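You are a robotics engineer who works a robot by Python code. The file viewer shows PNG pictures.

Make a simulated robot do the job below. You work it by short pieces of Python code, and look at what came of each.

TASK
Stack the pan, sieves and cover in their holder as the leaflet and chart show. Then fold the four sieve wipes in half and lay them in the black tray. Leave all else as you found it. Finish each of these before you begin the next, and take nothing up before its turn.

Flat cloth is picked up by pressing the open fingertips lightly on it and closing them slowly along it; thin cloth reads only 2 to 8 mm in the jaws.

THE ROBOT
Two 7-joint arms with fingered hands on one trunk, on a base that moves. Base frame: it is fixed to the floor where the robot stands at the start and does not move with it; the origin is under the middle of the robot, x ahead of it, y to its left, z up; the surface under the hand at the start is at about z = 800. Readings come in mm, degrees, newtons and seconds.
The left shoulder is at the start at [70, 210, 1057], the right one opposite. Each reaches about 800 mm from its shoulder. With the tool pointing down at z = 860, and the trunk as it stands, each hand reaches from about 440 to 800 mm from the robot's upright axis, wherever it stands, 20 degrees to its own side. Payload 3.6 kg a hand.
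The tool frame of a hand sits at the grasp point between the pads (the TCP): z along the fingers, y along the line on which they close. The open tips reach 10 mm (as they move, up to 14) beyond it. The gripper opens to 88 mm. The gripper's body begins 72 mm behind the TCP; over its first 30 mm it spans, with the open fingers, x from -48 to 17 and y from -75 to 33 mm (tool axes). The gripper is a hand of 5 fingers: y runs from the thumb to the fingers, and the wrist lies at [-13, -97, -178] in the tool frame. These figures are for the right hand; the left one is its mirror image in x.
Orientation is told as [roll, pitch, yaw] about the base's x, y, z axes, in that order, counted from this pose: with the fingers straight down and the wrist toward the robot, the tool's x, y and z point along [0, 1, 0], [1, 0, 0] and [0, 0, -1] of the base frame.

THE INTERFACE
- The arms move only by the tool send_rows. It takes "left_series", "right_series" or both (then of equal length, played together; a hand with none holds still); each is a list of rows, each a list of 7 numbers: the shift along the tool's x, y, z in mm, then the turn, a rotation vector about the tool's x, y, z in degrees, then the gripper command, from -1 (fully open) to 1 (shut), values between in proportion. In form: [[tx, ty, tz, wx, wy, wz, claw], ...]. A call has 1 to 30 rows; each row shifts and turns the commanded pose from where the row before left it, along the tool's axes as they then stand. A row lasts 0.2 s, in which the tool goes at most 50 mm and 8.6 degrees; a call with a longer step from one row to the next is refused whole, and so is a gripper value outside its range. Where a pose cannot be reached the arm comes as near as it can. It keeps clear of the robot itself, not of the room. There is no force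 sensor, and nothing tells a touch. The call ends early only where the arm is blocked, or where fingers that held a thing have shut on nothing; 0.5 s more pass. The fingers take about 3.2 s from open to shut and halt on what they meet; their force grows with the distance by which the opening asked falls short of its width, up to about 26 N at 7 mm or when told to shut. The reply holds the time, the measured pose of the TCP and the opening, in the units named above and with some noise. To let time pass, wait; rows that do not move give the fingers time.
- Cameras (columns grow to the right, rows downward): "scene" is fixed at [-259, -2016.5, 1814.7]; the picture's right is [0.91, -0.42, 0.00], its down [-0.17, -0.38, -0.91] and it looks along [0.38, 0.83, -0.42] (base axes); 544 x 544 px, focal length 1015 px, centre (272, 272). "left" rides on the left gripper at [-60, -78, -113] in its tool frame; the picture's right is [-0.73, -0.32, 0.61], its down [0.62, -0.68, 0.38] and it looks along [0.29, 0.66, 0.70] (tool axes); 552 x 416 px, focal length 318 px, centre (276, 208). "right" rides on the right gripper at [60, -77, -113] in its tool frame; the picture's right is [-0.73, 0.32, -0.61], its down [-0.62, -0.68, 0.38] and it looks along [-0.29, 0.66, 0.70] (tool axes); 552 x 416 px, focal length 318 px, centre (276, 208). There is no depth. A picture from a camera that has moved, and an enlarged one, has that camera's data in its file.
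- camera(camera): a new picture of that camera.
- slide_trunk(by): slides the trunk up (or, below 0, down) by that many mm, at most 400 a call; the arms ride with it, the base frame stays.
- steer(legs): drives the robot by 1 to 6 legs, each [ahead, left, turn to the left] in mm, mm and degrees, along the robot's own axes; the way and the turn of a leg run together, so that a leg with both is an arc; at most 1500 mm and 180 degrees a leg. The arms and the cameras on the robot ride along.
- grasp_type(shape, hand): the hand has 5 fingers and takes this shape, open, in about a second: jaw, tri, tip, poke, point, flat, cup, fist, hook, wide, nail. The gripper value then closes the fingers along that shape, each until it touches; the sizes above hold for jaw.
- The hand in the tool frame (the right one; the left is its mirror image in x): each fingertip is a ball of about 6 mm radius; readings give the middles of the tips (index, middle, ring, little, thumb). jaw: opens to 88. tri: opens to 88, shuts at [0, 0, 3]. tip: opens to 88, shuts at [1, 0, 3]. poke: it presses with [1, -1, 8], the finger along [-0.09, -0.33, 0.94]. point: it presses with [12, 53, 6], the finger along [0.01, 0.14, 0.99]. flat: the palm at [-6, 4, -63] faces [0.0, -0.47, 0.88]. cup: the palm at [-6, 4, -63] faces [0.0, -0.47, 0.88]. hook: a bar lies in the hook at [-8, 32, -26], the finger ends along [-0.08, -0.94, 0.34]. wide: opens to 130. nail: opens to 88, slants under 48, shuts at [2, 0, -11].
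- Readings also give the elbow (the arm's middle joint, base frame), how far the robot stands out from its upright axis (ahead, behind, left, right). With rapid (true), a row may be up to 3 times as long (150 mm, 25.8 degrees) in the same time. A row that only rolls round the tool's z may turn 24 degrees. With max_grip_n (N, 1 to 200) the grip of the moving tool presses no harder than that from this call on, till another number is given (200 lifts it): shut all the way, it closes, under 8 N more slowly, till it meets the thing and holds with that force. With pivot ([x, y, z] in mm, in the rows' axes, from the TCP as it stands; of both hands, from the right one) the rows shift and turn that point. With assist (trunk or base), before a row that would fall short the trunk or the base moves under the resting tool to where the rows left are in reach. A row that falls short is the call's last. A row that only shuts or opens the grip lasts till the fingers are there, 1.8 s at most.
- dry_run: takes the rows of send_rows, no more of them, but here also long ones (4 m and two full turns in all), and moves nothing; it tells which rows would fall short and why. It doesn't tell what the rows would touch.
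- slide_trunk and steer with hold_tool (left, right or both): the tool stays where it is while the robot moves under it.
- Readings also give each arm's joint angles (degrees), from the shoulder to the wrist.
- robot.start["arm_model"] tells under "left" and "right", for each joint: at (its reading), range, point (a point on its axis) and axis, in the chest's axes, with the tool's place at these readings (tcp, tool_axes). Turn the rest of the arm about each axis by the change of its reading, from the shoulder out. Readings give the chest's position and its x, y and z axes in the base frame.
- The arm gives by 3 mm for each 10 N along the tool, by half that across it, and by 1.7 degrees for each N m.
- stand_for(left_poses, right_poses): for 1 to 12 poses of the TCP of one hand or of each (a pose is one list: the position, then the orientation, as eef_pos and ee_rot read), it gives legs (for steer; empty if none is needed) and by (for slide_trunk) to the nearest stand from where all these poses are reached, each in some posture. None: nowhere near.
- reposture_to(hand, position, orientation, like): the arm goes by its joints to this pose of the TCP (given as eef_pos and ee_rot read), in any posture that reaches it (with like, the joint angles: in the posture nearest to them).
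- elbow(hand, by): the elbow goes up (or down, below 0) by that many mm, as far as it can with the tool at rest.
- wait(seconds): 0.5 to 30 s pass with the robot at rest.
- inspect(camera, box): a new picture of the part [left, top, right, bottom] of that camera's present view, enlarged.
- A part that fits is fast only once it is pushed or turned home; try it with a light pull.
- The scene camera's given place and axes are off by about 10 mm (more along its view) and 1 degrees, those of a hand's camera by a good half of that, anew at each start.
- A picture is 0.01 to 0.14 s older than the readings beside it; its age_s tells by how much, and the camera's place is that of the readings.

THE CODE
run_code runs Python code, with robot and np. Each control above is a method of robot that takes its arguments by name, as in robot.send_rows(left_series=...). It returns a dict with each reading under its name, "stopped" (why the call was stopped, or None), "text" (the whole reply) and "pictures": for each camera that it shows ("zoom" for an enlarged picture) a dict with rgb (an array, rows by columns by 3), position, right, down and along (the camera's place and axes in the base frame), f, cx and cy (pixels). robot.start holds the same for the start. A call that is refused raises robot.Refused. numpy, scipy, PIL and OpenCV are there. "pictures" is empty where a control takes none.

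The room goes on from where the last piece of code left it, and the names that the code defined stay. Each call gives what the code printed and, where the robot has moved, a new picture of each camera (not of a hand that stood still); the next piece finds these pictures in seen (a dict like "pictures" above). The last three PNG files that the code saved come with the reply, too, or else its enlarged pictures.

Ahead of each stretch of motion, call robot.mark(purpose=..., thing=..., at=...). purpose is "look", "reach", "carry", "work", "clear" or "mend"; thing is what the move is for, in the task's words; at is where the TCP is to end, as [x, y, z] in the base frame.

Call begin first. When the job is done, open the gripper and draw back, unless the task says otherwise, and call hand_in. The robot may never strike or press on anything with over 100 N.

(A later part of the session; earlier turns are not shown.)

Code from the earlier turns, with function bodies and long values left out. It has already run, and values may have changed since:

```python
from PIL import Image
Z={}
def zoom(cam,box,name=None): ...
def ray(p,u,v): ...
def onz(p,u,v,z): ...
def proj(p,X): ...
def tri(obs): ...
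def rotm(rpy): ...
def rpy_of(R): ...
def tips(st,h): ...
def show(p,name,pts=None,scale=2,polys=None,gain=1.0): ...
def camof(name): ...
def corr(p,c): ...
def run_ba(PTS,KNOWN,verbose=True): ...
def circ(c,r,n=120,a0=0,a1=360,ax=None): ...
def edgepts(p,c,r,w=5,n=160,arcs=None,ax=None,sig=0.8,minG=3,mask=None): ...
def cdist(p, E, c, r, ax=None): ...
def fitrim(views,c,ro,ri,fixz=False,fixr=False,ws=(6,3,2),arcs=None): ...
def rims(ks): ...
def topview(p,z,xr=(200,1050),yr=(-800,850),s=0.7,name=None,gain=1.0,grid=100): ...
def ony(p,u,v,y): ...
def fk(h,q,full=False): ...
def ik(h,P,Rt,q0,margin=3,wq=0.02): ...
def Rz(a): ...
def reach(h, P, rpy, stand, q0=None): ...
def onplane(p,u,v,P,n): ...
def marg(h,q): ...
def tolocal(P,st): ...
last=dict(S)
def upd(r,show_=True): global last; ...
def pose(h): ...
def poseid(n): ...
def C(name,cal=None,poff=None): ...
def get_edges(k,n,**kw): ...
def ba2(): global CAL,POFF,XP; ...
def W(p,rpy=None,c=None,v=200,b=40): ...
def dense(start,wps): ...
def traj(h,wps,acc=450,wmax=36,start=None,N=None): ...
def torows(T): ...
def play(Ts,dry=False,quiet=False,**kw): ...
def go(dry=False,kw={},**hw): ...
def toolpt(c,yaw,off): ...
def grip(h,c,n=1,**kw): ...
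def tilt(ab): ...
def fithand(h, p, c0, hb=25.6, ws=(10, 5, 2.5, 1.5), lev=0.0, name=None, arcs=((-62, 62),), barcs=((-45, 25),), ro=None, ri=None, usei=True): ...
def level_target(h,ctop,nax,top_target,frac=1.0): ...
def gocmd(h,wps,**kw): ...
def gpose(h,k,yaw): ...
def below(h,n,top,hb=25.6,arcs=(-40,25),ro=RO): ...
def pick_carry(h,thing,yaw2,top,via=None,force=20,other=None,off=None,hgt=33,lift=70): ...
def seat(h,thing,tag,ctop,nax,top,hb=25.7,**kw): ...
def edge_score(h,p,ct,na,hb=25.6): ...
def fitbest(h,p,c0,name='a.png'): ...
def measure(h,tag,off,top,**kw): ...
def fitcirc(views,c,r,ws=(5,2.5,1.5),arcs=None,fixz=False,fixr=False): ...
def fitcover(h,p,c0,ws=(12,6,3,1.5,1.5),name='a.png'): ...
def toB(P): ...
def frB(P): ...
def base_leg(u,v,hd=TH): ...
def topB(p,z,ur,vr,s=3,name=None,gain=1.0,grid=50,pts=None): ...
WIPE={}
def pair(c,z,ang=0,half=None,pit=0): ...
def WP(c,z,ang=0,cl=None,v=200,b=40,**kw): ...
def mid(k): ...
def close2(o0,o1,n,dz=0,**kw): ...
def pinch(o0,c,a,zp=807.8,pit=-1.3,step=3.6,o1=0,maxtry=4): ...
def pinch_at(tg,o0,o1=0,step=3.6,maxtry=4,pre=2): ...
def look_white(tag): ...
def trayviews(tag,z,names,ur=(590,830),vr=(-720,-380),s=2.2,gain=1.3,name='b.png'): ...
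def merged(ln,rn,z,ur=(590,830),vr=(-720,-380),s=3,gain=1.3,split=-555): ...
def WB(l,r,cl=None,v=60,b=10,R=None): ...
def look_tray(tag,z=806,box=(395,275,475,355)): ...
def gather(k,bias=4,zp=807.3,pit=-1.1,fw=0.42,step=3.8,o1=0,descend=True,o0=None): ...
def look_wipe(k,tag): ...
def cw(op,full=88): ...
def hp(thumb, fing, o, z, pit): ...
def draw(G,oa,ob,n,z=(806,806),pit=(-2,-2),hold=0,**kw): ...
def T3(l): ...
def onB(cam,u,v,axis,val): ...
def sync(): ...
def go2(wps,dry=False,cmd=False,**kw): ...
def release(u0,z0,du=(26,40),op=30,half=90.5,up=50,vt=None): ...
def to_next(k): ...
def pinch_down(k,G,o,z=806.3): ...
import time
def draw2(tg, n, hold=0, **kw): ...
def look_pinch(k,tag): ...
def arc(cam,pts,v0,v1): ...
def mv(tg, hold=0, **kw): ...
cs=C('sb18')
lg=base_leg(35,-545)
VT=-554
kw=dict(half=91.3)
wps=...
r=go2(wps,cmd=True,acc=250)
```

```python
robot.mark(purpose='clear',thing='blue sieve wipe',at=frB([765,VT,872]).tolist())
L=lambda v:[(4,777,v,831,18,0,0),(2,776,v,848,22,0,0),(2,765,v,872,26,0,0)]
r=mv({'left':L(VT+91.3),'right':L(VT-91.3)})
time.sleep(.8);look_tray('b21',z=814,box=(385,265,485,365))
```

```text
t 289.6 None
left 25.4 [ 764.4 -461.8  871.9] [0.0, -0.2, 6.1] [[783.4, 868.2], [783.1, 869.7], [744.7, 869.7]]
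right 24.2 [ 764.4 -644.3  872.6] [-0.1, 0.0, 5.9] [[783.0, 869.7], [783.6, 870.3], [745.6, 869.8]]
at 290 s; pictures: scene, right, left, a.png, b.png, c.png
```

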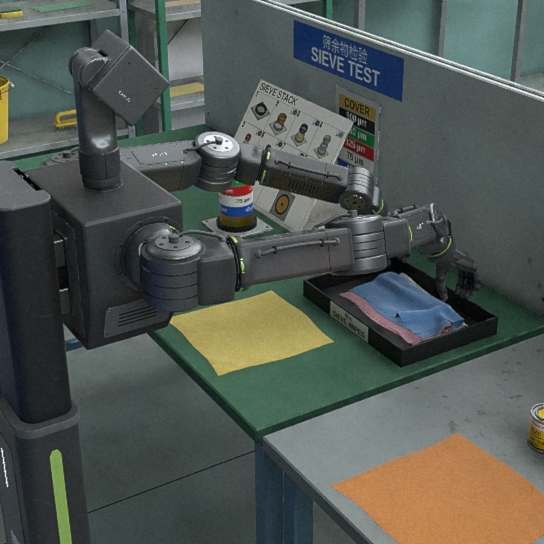

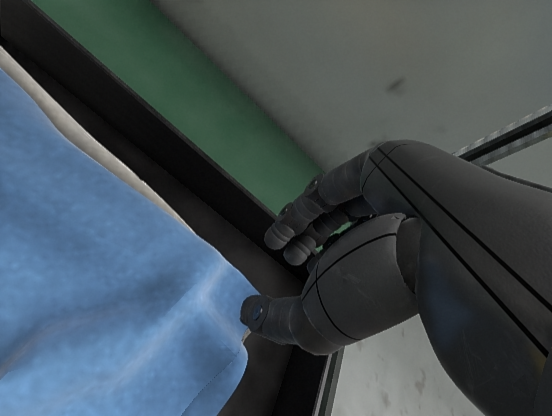

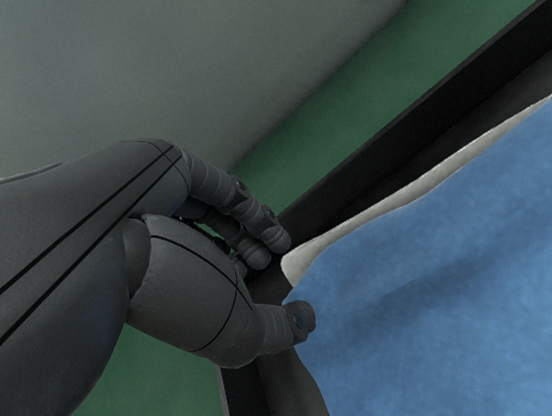

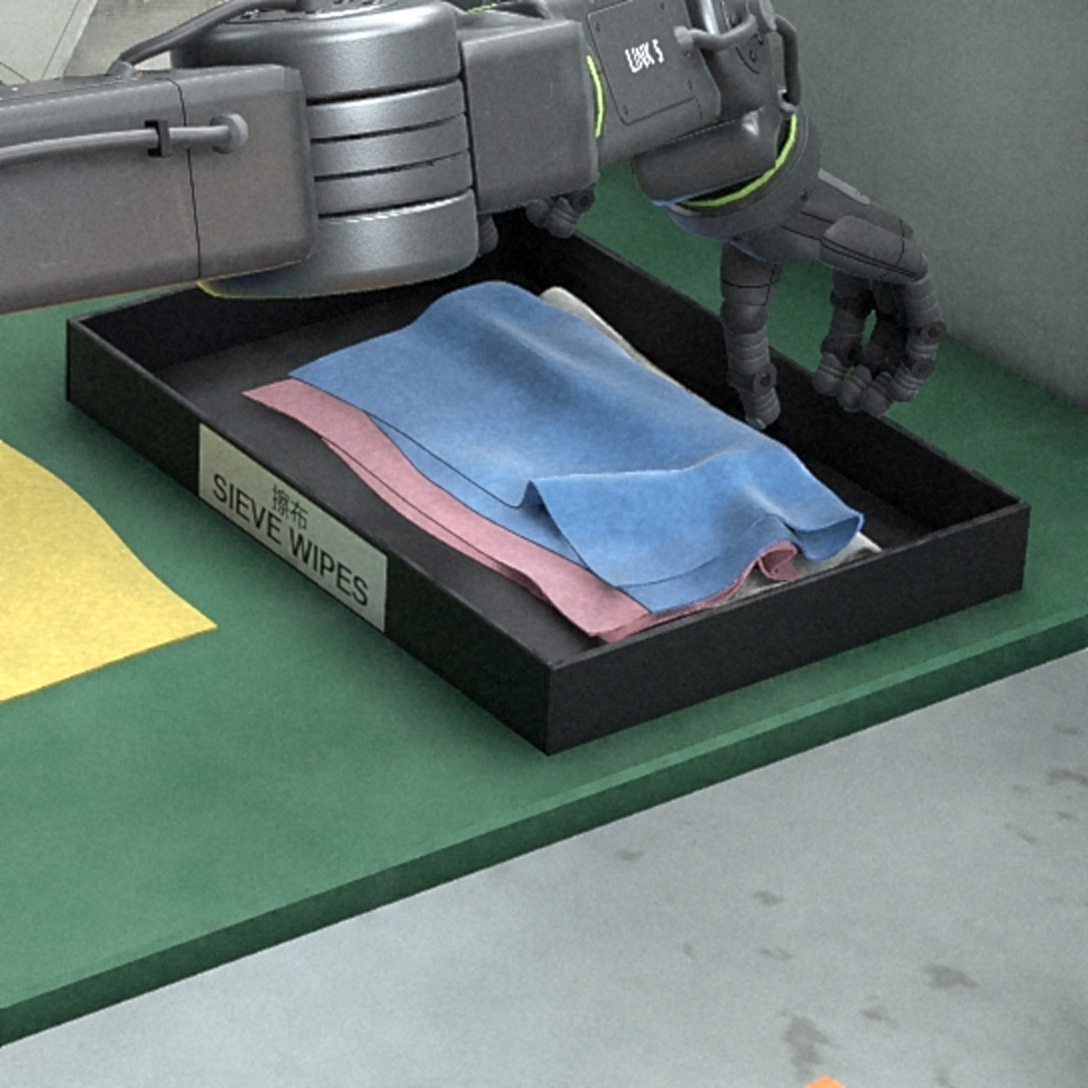

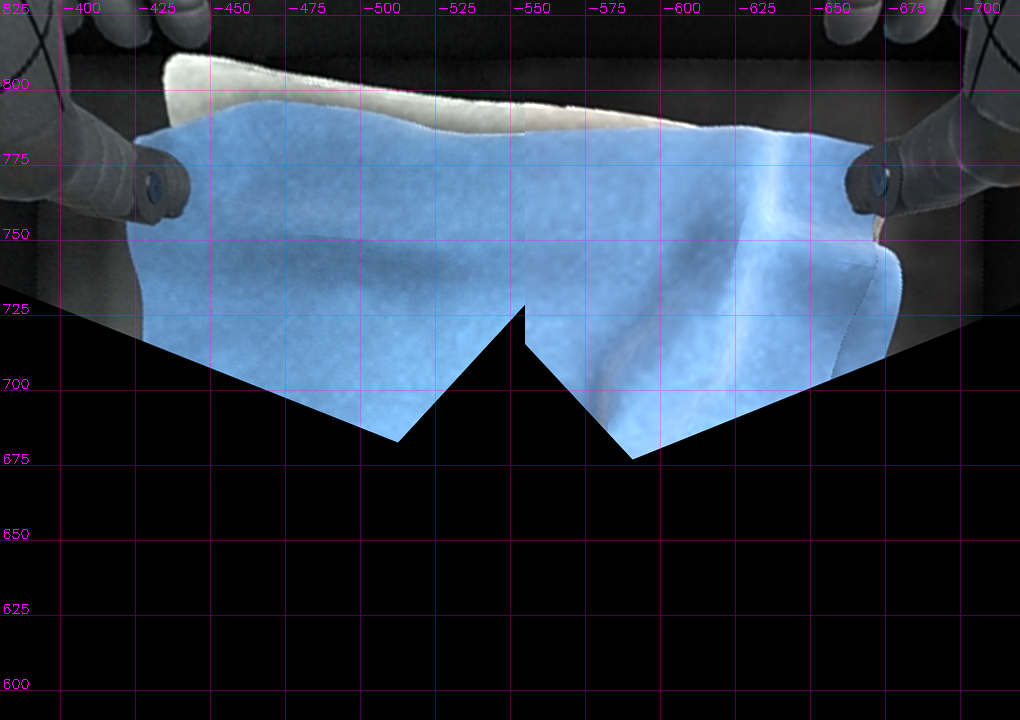

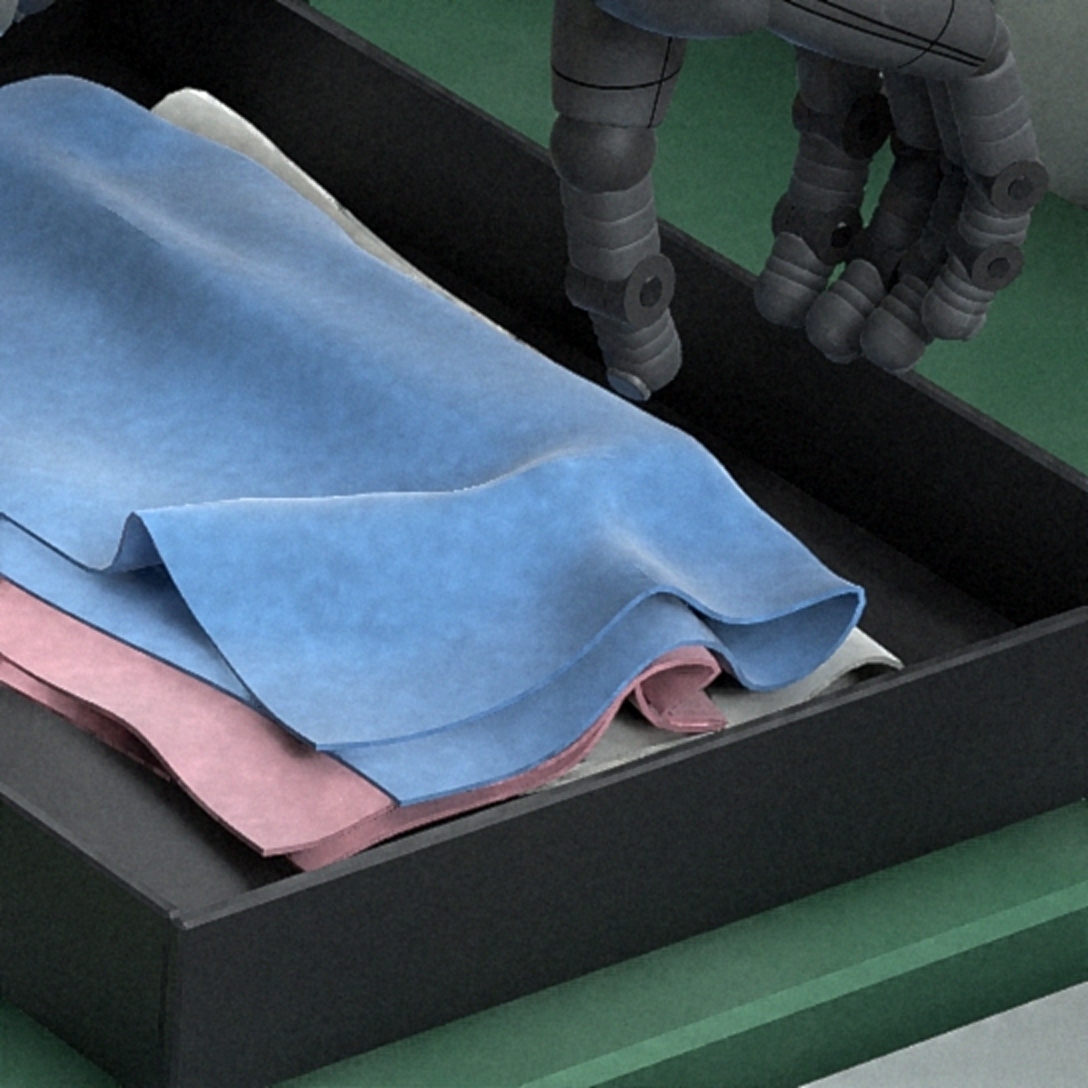

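```python
cs=C('sb21b')
for nm,p,z in(('top R',(317,747),813),('low R',(398,803),811),('pink top R',(263,852),808),('pink low R',(308,870),806),('valley',(105,570),814)):
    print(nm,toB(onz(cs,p[0]/2,p[1]/2,z)).round(1))
print('crest',onB(cs,135/2,513/2,0,668))
cs2=C('sb21')
for nm,p,z in(('blue L',(289,373),812),('pink L',(244,393),807)): print(nm,toB(onz(cs2,p[0]/2,p[1]/2,z)).round(1))
Image.fromarray(topB(cs2,812,(580,830),(-720,-380),3,gain=1.4)[1]).save('a.png')
```

```text
top R [ 669.5 -647.9  813. ]
low R [ 671.4 -668.7  811. ]
pink top R [ 643.5 -665.4  808. ]
pink low R [ 648.6 -672.   806. ]
valley [ 676.1 -577.   814. ]
crest [ 668.  -594.6  836.8]
blue L [ 667.4 -428.5  812. ]
pink L [ 645.9 -425.6  807. ]
at 290 s; pictures: a.png
```

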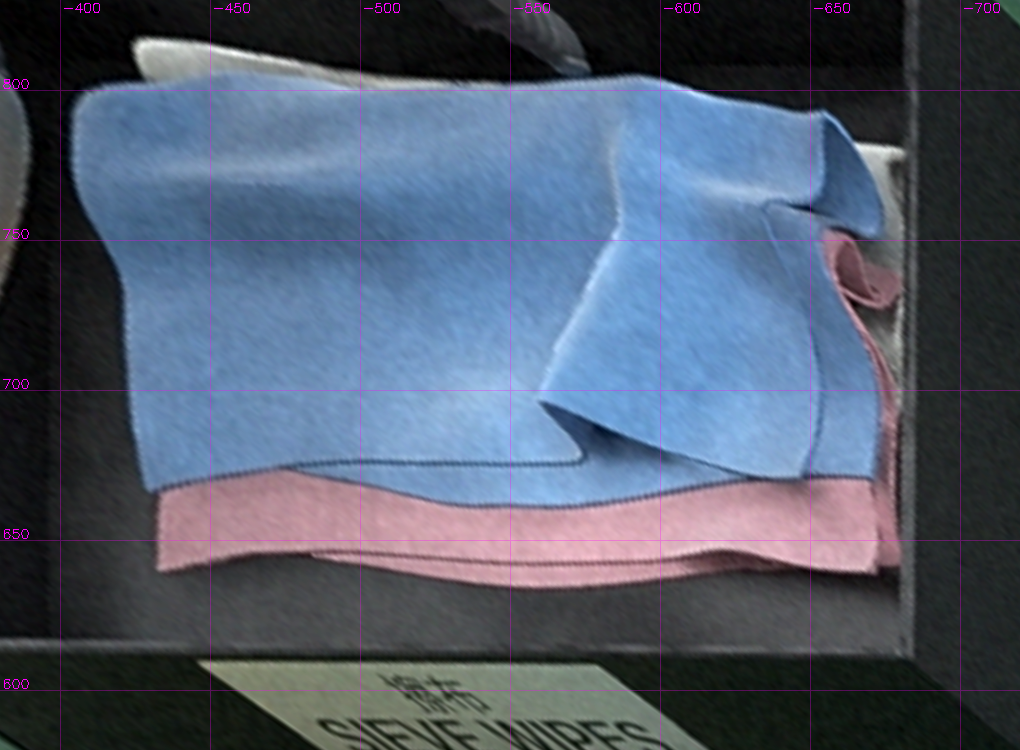

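```python
robot.mark(purpose='work',thing='blue sieve wipe',at=frB([672,-646,822]).tolist())
r=mv({'right':[(4,690,-628,858,22,6,0),(2,673,-622,836,22,8,0),(2,672,-623,822.3,22,8,0),(5,672,-646,822.3,22,8,0),(2,670,-648,845,24,6,0),(2,660,-648,872,28,4,0)],
      'left':[(4,715,-450,895,30,0,0),(13,660,-450,900,40,0,0)]})
time.sleep(.8);look_tray('b22',z=814,box=(385,265,485,365))
```

```text
t 294.4 None
left 39.2 [ 660.  -448.7  900.2] [0.0, -0.2, 6.2] [[685.2, 897.2], [686.4, 897.0], [635.1, 898.7]]
right 26.6 [ 659.7 -647.2  871.8] [-0.3, 4.0, 5.7] [[679.8, 867.0], [678.7, 867.2], [639.8, 870.3]]
at 294 s; pictures: scene, right, left, a.png, b.png, c.png
```

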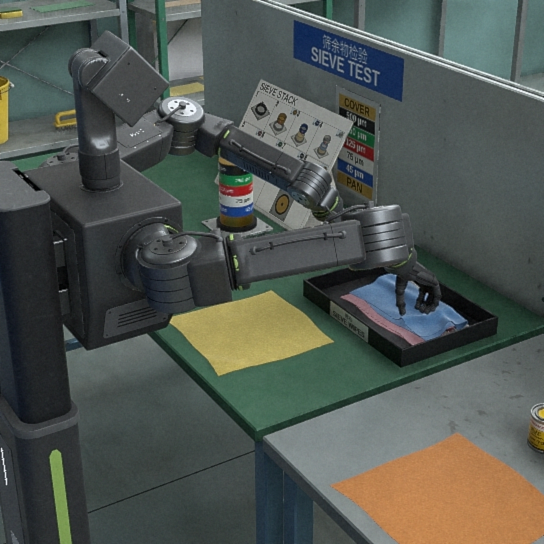

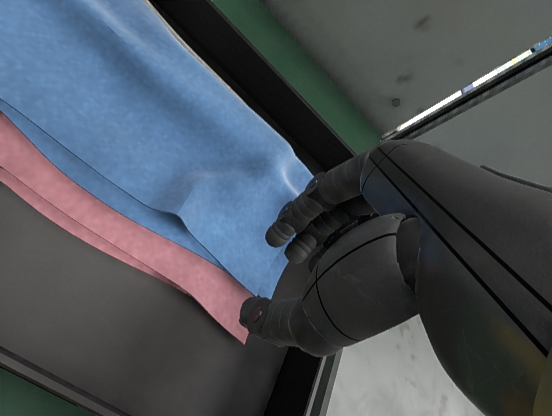

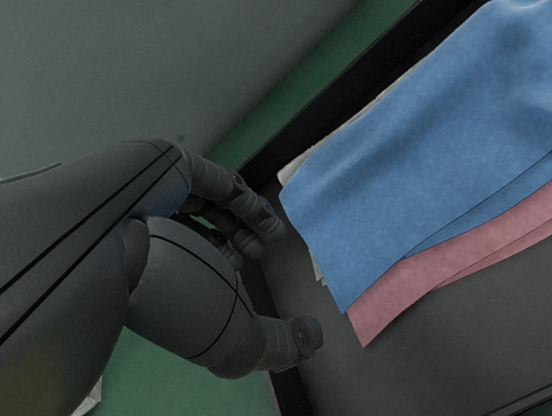

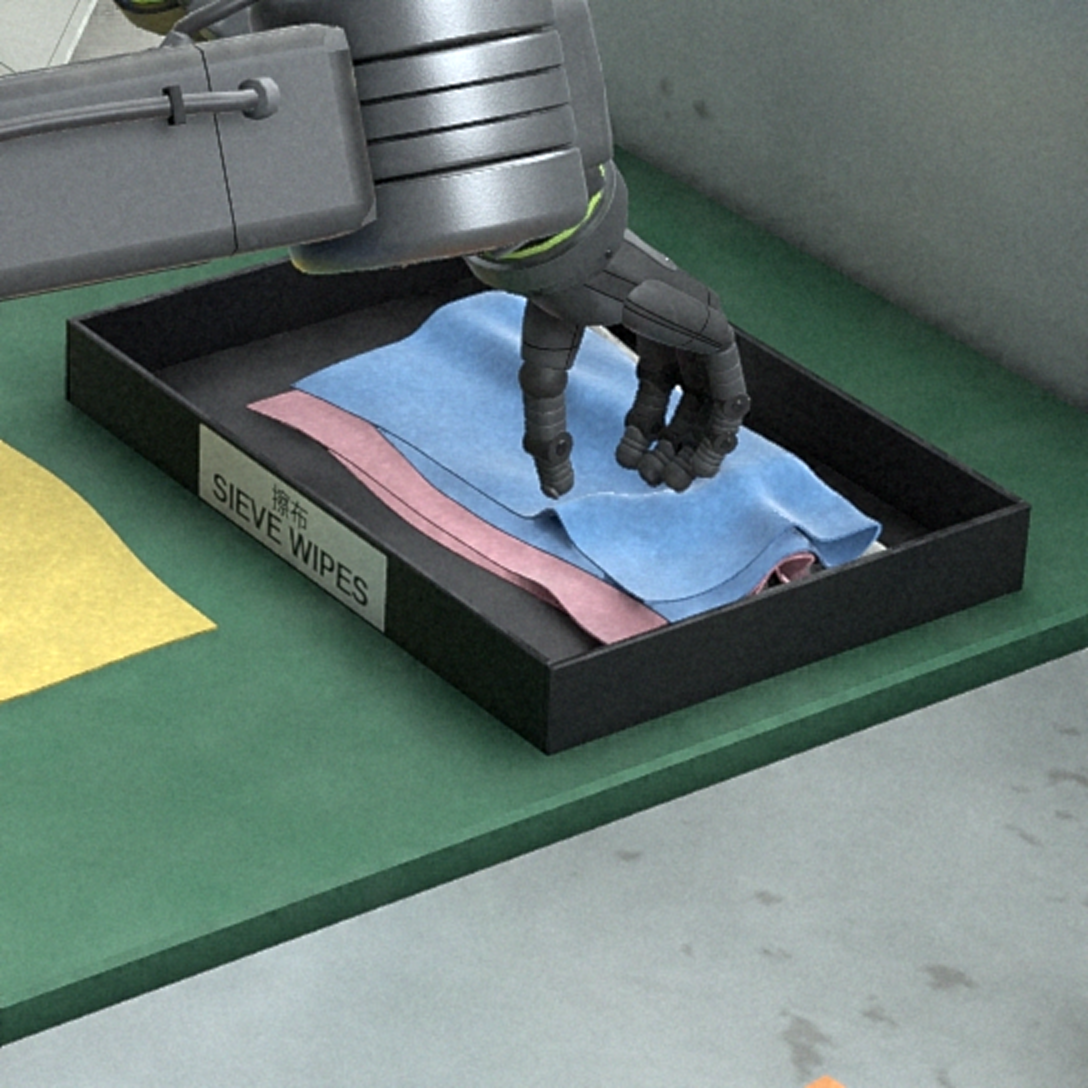

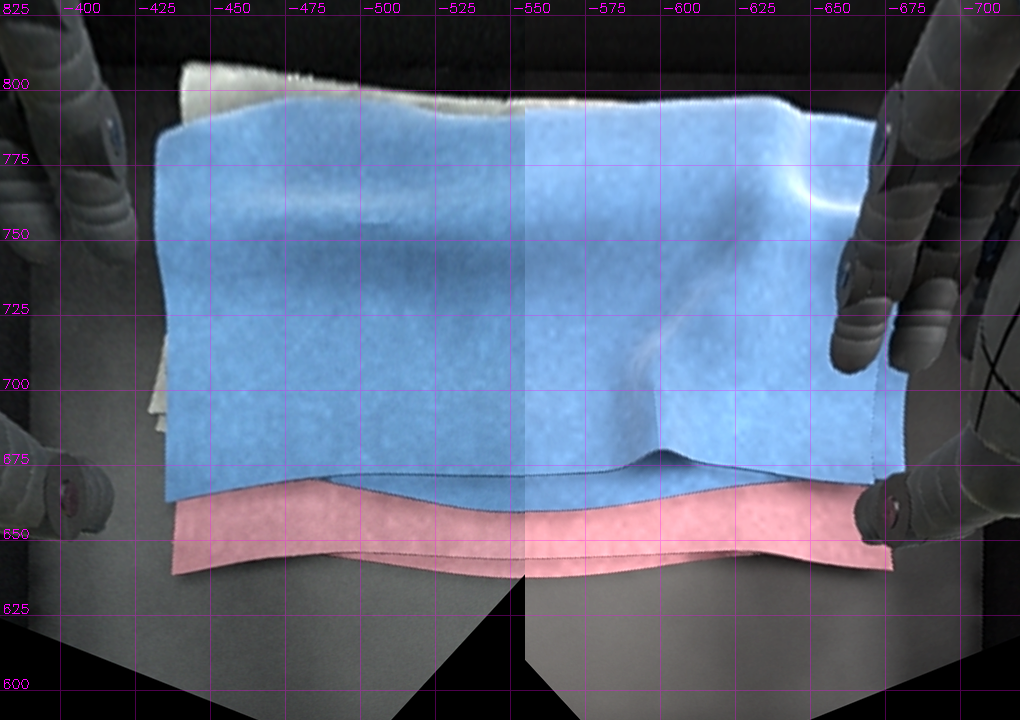

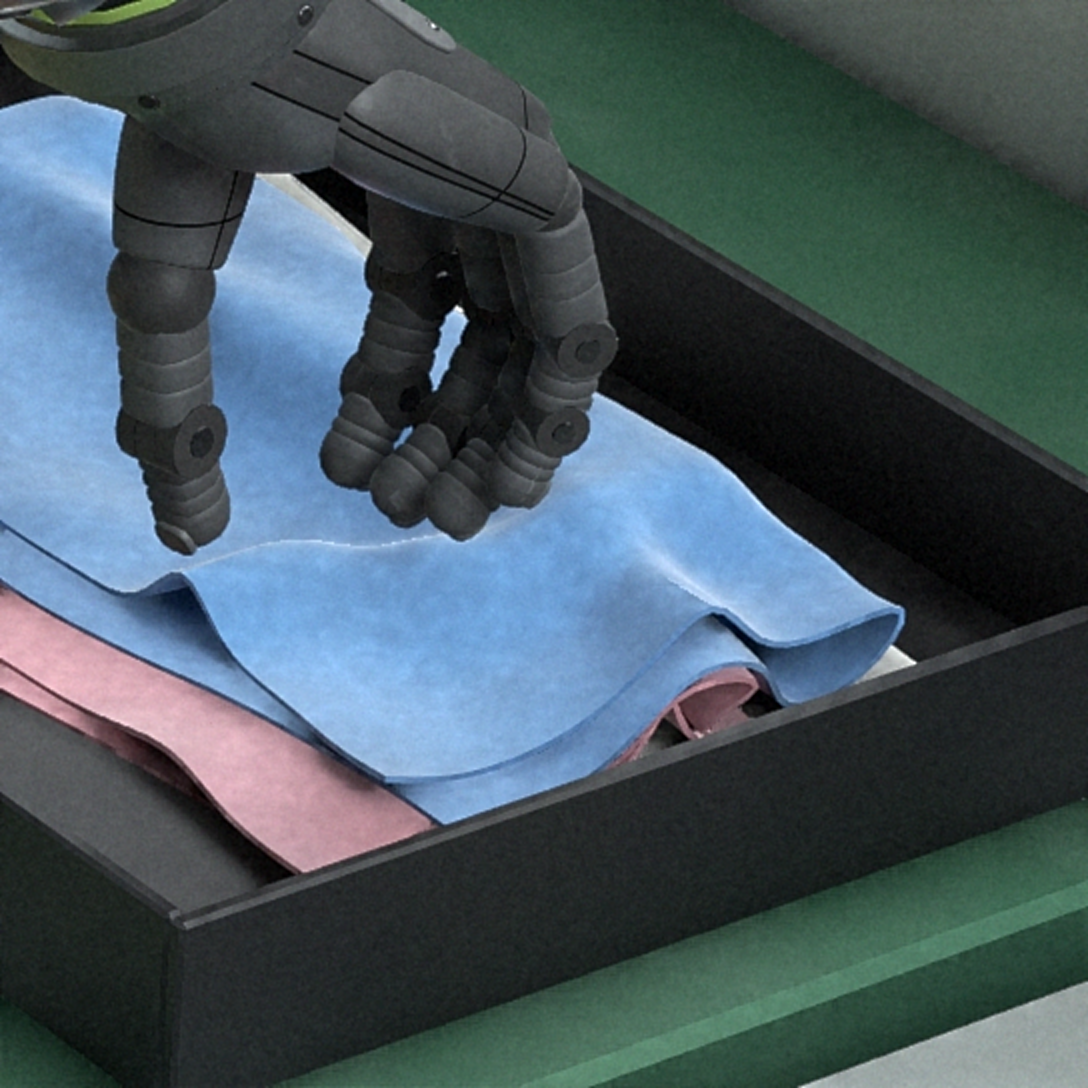

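```python
OP=32
def to_next(k):
    c,a=mid(k);ub,vb=toB([*last['robot x, y, heading'][:2],0])[:2]
    wps=[WP([605,-548],900,0,cw(OP),160,40,half=95),WP([ub+484,vb],885,a,cw(OP),200,pit=-1.5)]
    robot.mark(purpose='reach',thing=k+' sieve wipe',at=frB([*c,808]).tolist())
    r=go2(wps,dry=True);assert 'every row is in reach' in r['text']
    r=go2(wps,quiet=True)
    r=upd(robot.steer(legs=[base_leg(-70,c[1])]));sync()
    for h in('left','right'): print(h,toB(r[h+'_eef_pos']))
print(mid('yellow'),WIPE['yellow'])
to_next('yellow')
time.sleep(.3);look_wipe('yellow','y1')
```

```text
(array([ 410.9, -443.3]), np.float64(-2.3966697410959847)) {'c': array([ 412.8, -444.7]), 'ang': np.float64(-2.3966697410959847), 'cs': array([[ 287.8, -310.8],
       [ 278.2, -561.2],
       [ 530.2, -572.2],
       [ 539.2, -323.2]])}
dry 7 every row is in reach
left fingertips at the last pose, as now bent (base frame): [[589.0, -399.0, 882.0], [590.0, -385.0, 883.0], [589.0, -371.0, 886.0], [590.0, -358.0, 896.0], [538.0, -397.0, 883.0]]
right fingertips at the last pose, as now bent (base frame): [[595.0, -574.0, 882.0], [596.0, -588.0, 882.0], [597.0, -602.0, 885.0], [599.0, -615.0, 895.0], [555.0, -582.0, 881.0]]
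t 298.5 stopped None
  left [452.0, -307.0, 885.5] [-0.2, -1.3, 3.4] w 33.0 q [97.8, 37.4, -115.0, 122.6, 42.9, -69.2, 97.2]
  right [462.7, -491.4, 884.8] [0.1, -1.4, 3.8] w 30.4 q [102.6, 34.9, -120.7, 124.5, 44.0, -70.7, 106.5]
  base [-20.5, -447.6, 6.2] chest [-17.9, -448.1, 1143.4]
left [ 418.  -351.8  885.5]
right [ 409.7 -536.4  884.8]
at 298 s; pictures: scene, right, left, a.png, b.png
```

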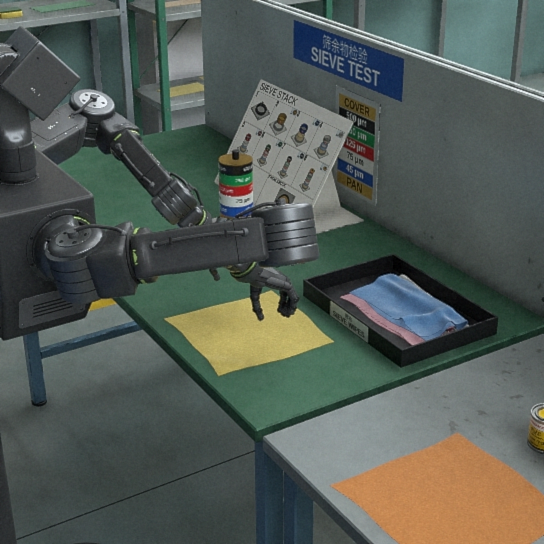

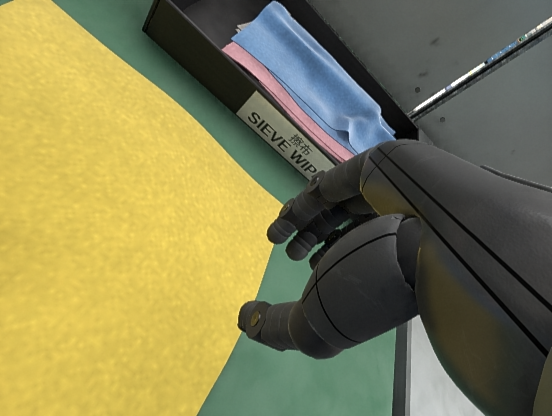

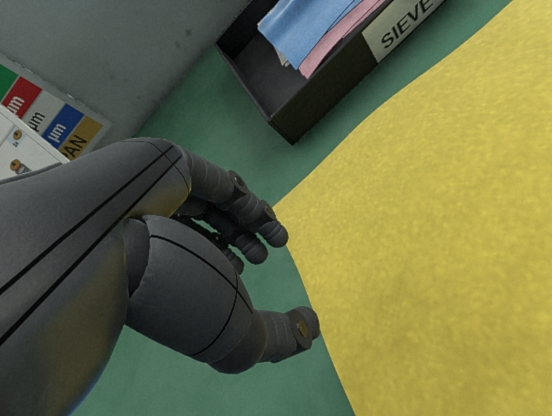

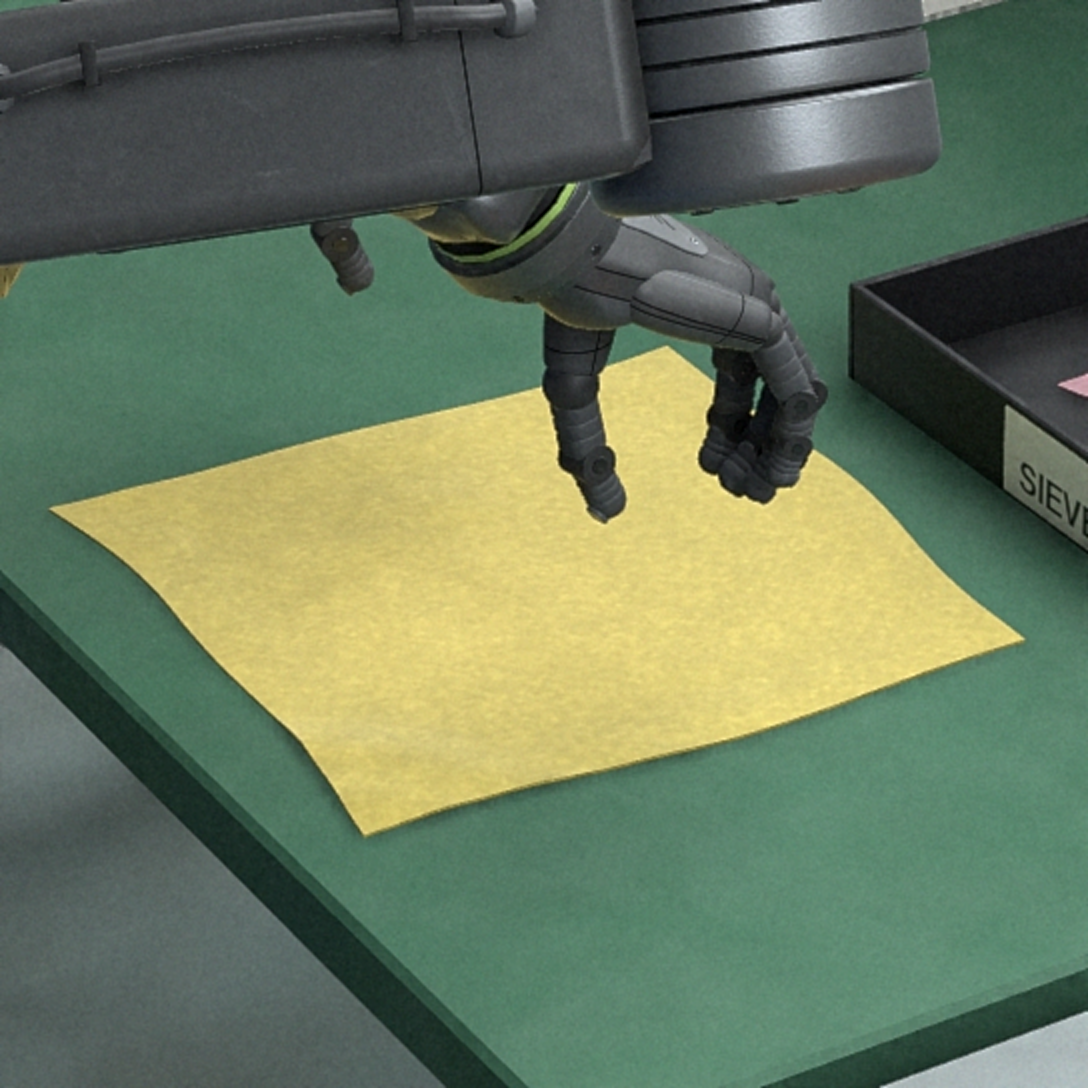

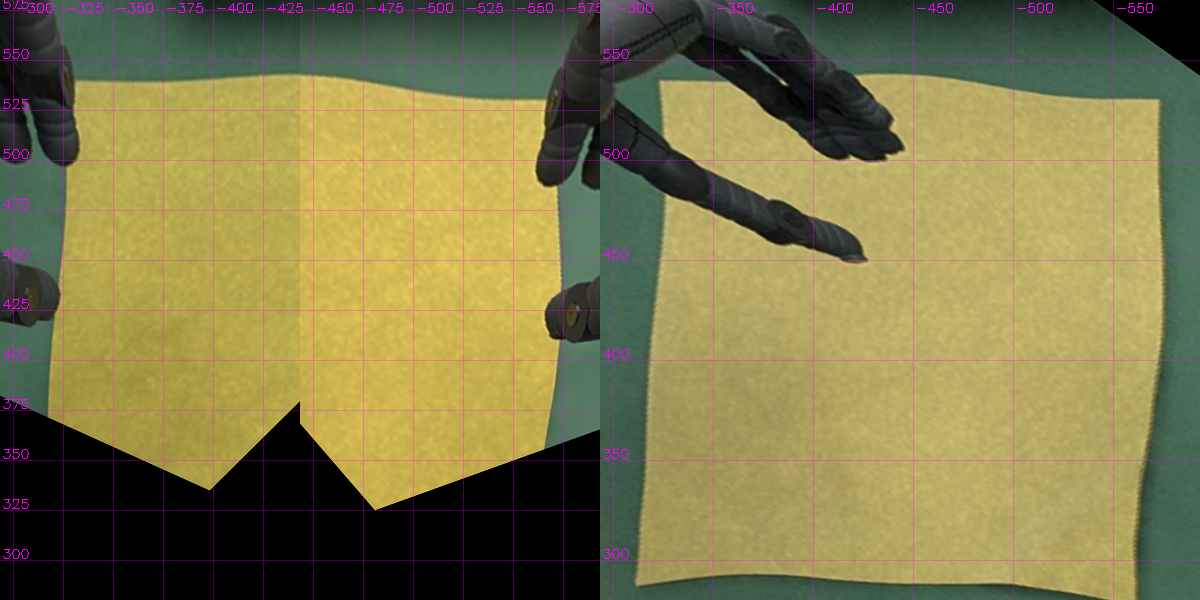

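```python
YL=(416,-354.5);YR=(407.3,-539);yw=-2.6
robot.mark(purpose='reach',thing='yellow sieve wipe',at=frB([411.6,-446.7,808]).tolist())
D=lambda c:[(3,c[0],c[1],828,32,-1.5,yw),(1,c[0],c[1],815,32,-1.5,yw),(2,c[0],c[1],806.1,32,-1.5,yw)]
r=mv({'left':D(YL),'right':D(YR)},max_grip_n=12)
robot.mark(purpose='work',thing='yellow sieve wipe',at=frB([421,-447,808]).tolist())
D=lambda c:[(7,c[0]+6.5,c[1]-.3,806.2,12,-1,yw)]
r=mv({'left':D(YL),'right':D(YR)},hold=1,max_grip_n=12)
look_pinch('yellow','y2')
```

```text
t 300.3 None
left 32.2 [ 414.9 -355.2  810. ] [-0.1, -1.4, 3.3] [[437.0, 807.1], [436.9, 807.2], [393.2, 807.7]]
right 32.2 [ 406.8 -538.4  810.1] [0.1, -1.3, 3.4] [[428.6, 808.0], [428.7, 807.4], [384.2, 807.6]]
t 302.6 None
left 10.0 [ 421.9 -354.6  809.1] [-0.1, -1.3, 3.3] [[430.2, 806.2], [433.0, 806.6], [413.7, 808.5]]
right 10.0 [ 413.3 -538.1  809.5] [0.2, -1.6, 3.5] [[421.6, 807.2], [423.3, 806.8], [408.5, 809.7]]
at 303 s; pictures: scene, right, left, a.png, b.png, c.png
```

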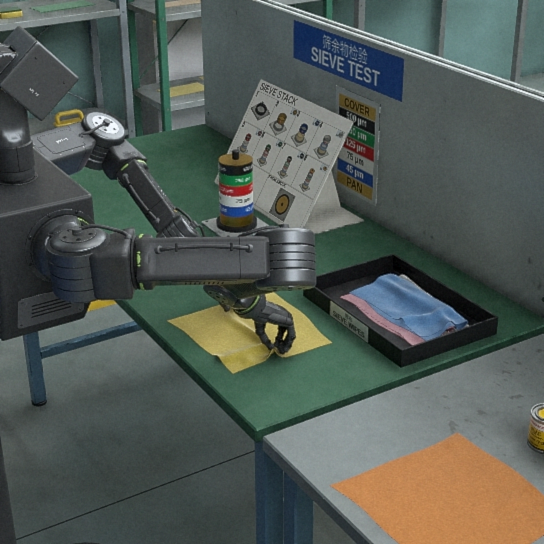

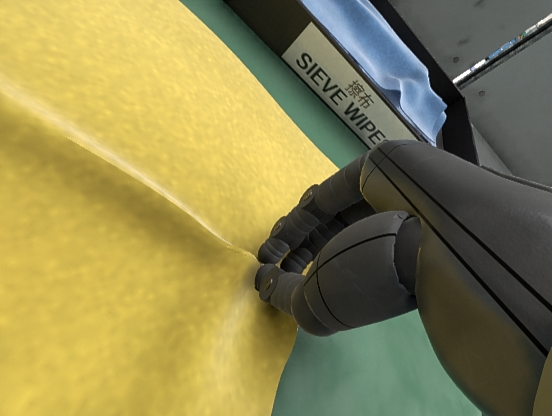

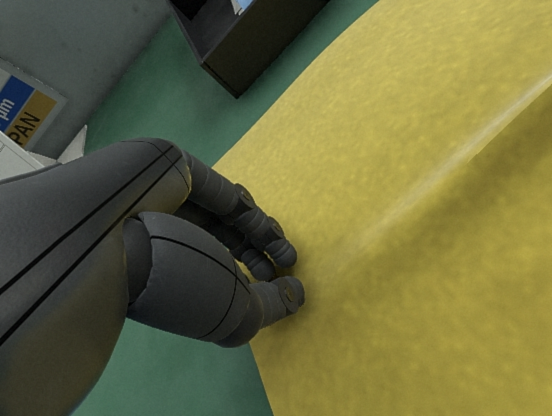

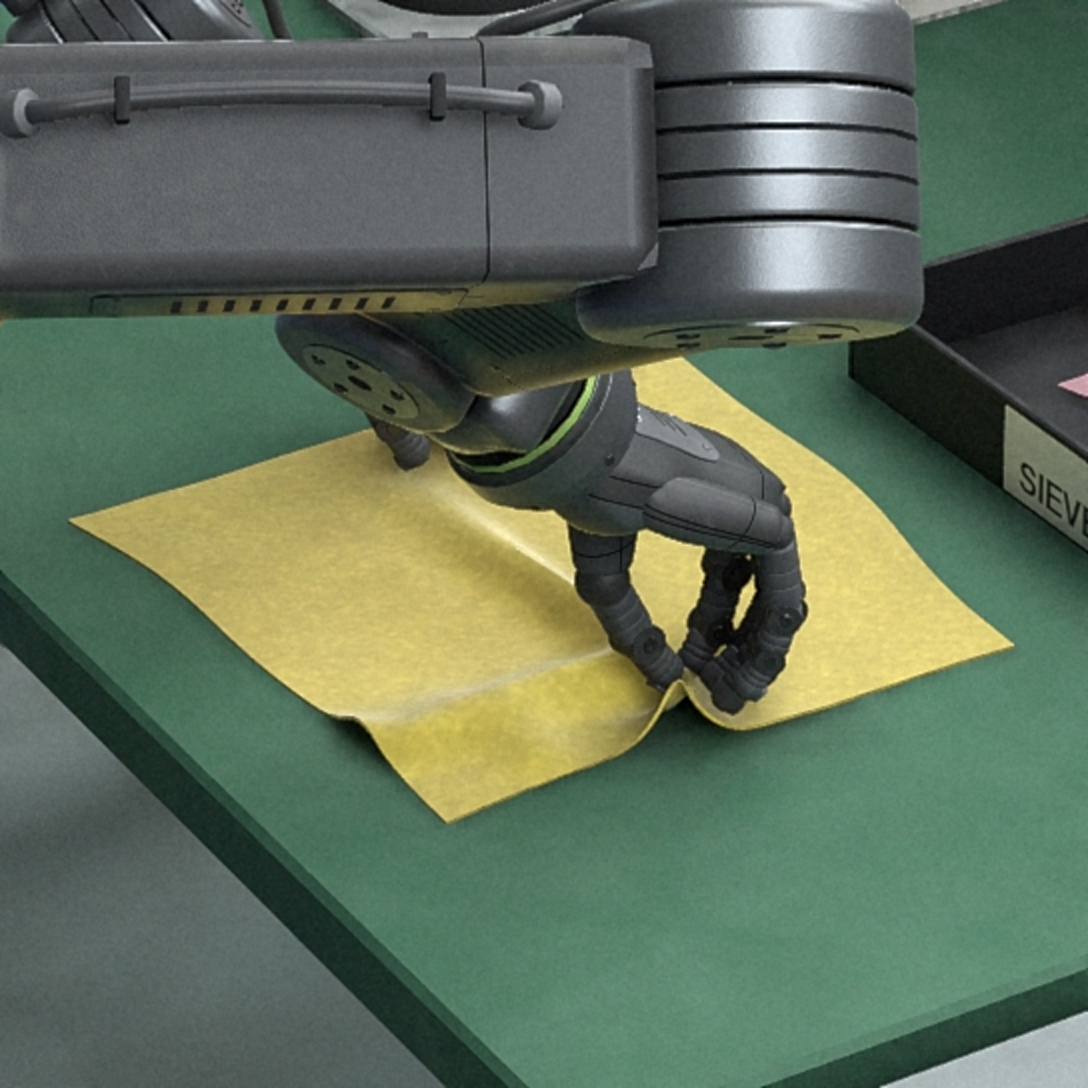

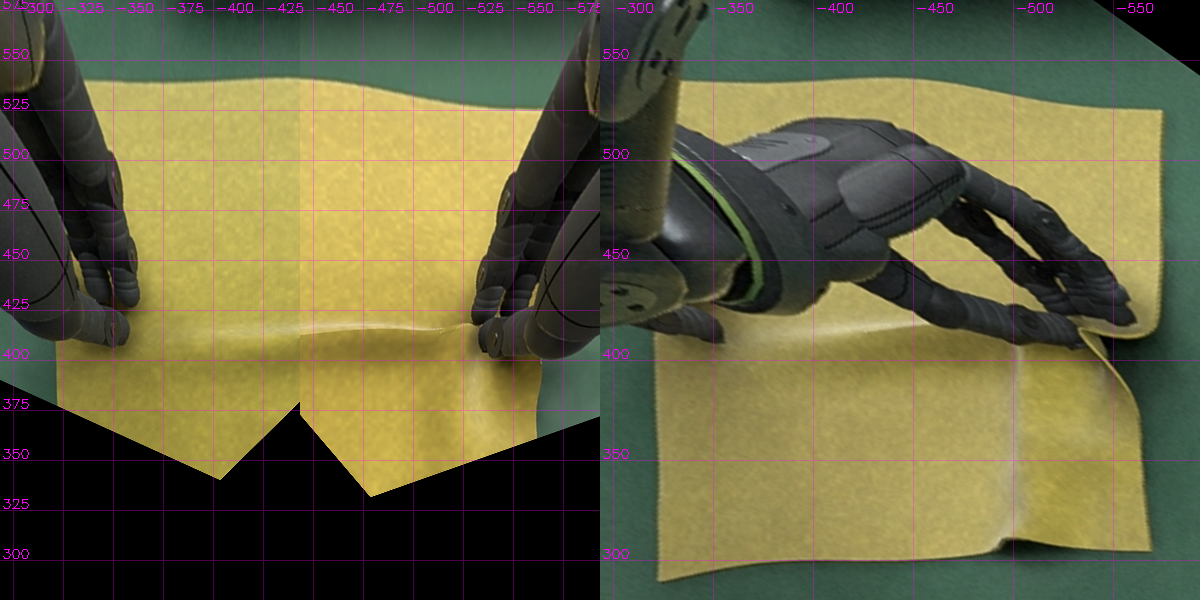

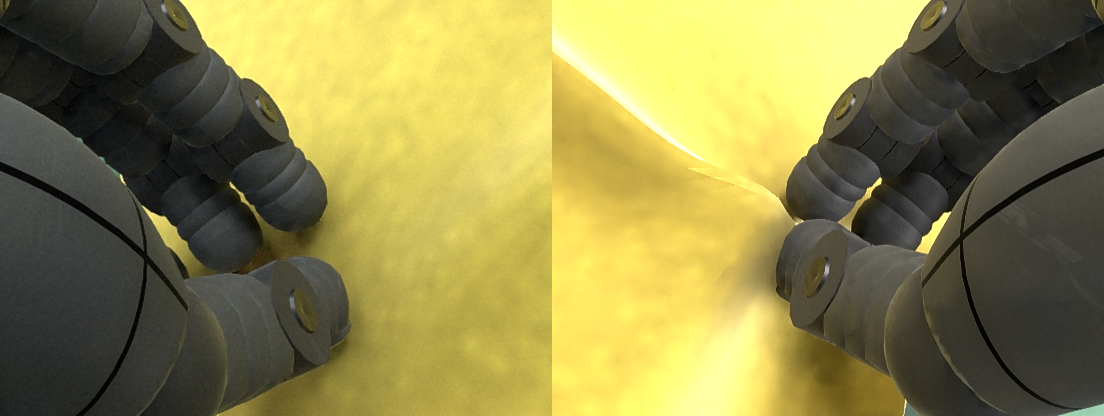

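```python
robot.mark(purpose='mend',thing='yellow sieve wipe',at=frB([417,-354.5,816]).tolist())
r=mv({'right':[(3,416.5,-539.4,806.6,0,-1,yw),(3,416.5,-539.4,806.6,0,-1,yw),(1,416,-539.4,813,0,-.5,yw),(3,412,-539.2,834,0,0,yw)],
      'left':[(2,422,-354.7,818,12,-1,yw),(5,418,-354.5,824,34,-1.5,yw)]},max_grip_n=12)
look_pinch('yellow','y3')
Image.fromarray(np.hstack([Z['ly3']['rgb'],Z['ry3']['rgb']])).save('c.png')
```

```text
STOPPED time: 303.4
left_eef_pos: [457.7, -309.5, 810.2]
left_ee_rot: [-0.1, -1.2, 3.3]
left_width: 11.4
left_shape: jaw
left_fingertips: [[-4.9, 14.7, 4.8], [10.2, 9.6, 3.7], [22.8, 12.1, -0.3], [36.0, 14.4, -10.3], [0.3, -12.5, 3.2]]
left_joint angles: [88.1, 33.8, -118.4, 114.9, 32.5, -65.2, 100.9]
left_elbow: [276.0, -54.0, 1120.0]
right_eef_pos: [467.7, -492.2, 809.7]
right_ee_rot: [0.2, -1.5, 3.5]
right_width: 8.4
right_shape: jaw
right_fingertips: [[7.1, 8.3, 3.5], [-11.2, 8.2, 2.6], [-22.6, 4.5, 1.0], [-35.9, 6.8, -10.1], [1.5, -4.8, -0.3]]
right_joint angles: [92.3, 32.0, -124.3, 117.3, 32.8, -67.6, 110.9]
right_elbow: [357.0, -762.0, 1138.0]
left joints allow a turn about the tool's z of: [60.0, -110.0]
right joints allow a turn about the tool's z of: [100.0, -60.0]
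trunk travel left (down, up): [-679.0, 261.0]
robot x, y, heading: [-20.5, -447.7, 6.2]
stands out: [540.0, 270.0, 430.0, 430.0]
chest position: [-19.1, -447.8, 1143.2]
chest axes: [[0.9942, 0.1074, -0.0022], [-0.1074, 0.9942, -0.0001], [0.0022, 0.0003, 1.0]]
stopped in row 1 (left hand): the held thing left the tool; the commanded pose is now the measured one
t 303.4 stopped in row 1 (left hand): the held thing left the tool; the commanded pose is now the measured one
left 11.4 [ 423.5 -354.9  810.2] [-0.1, -1.2, 3.3] [[438.0, 805.7], [433.6, 806.7], [411.1, 806.7]]
right 8.4 [ 414.6 -537.7  809.7] [0.2, -1.5, 3.5] [[423.3, 806.4], [422.4, 807.3], [409.9, 809.9]]
at 303 s; pictures: scene, a.png, b.png, c.png
```

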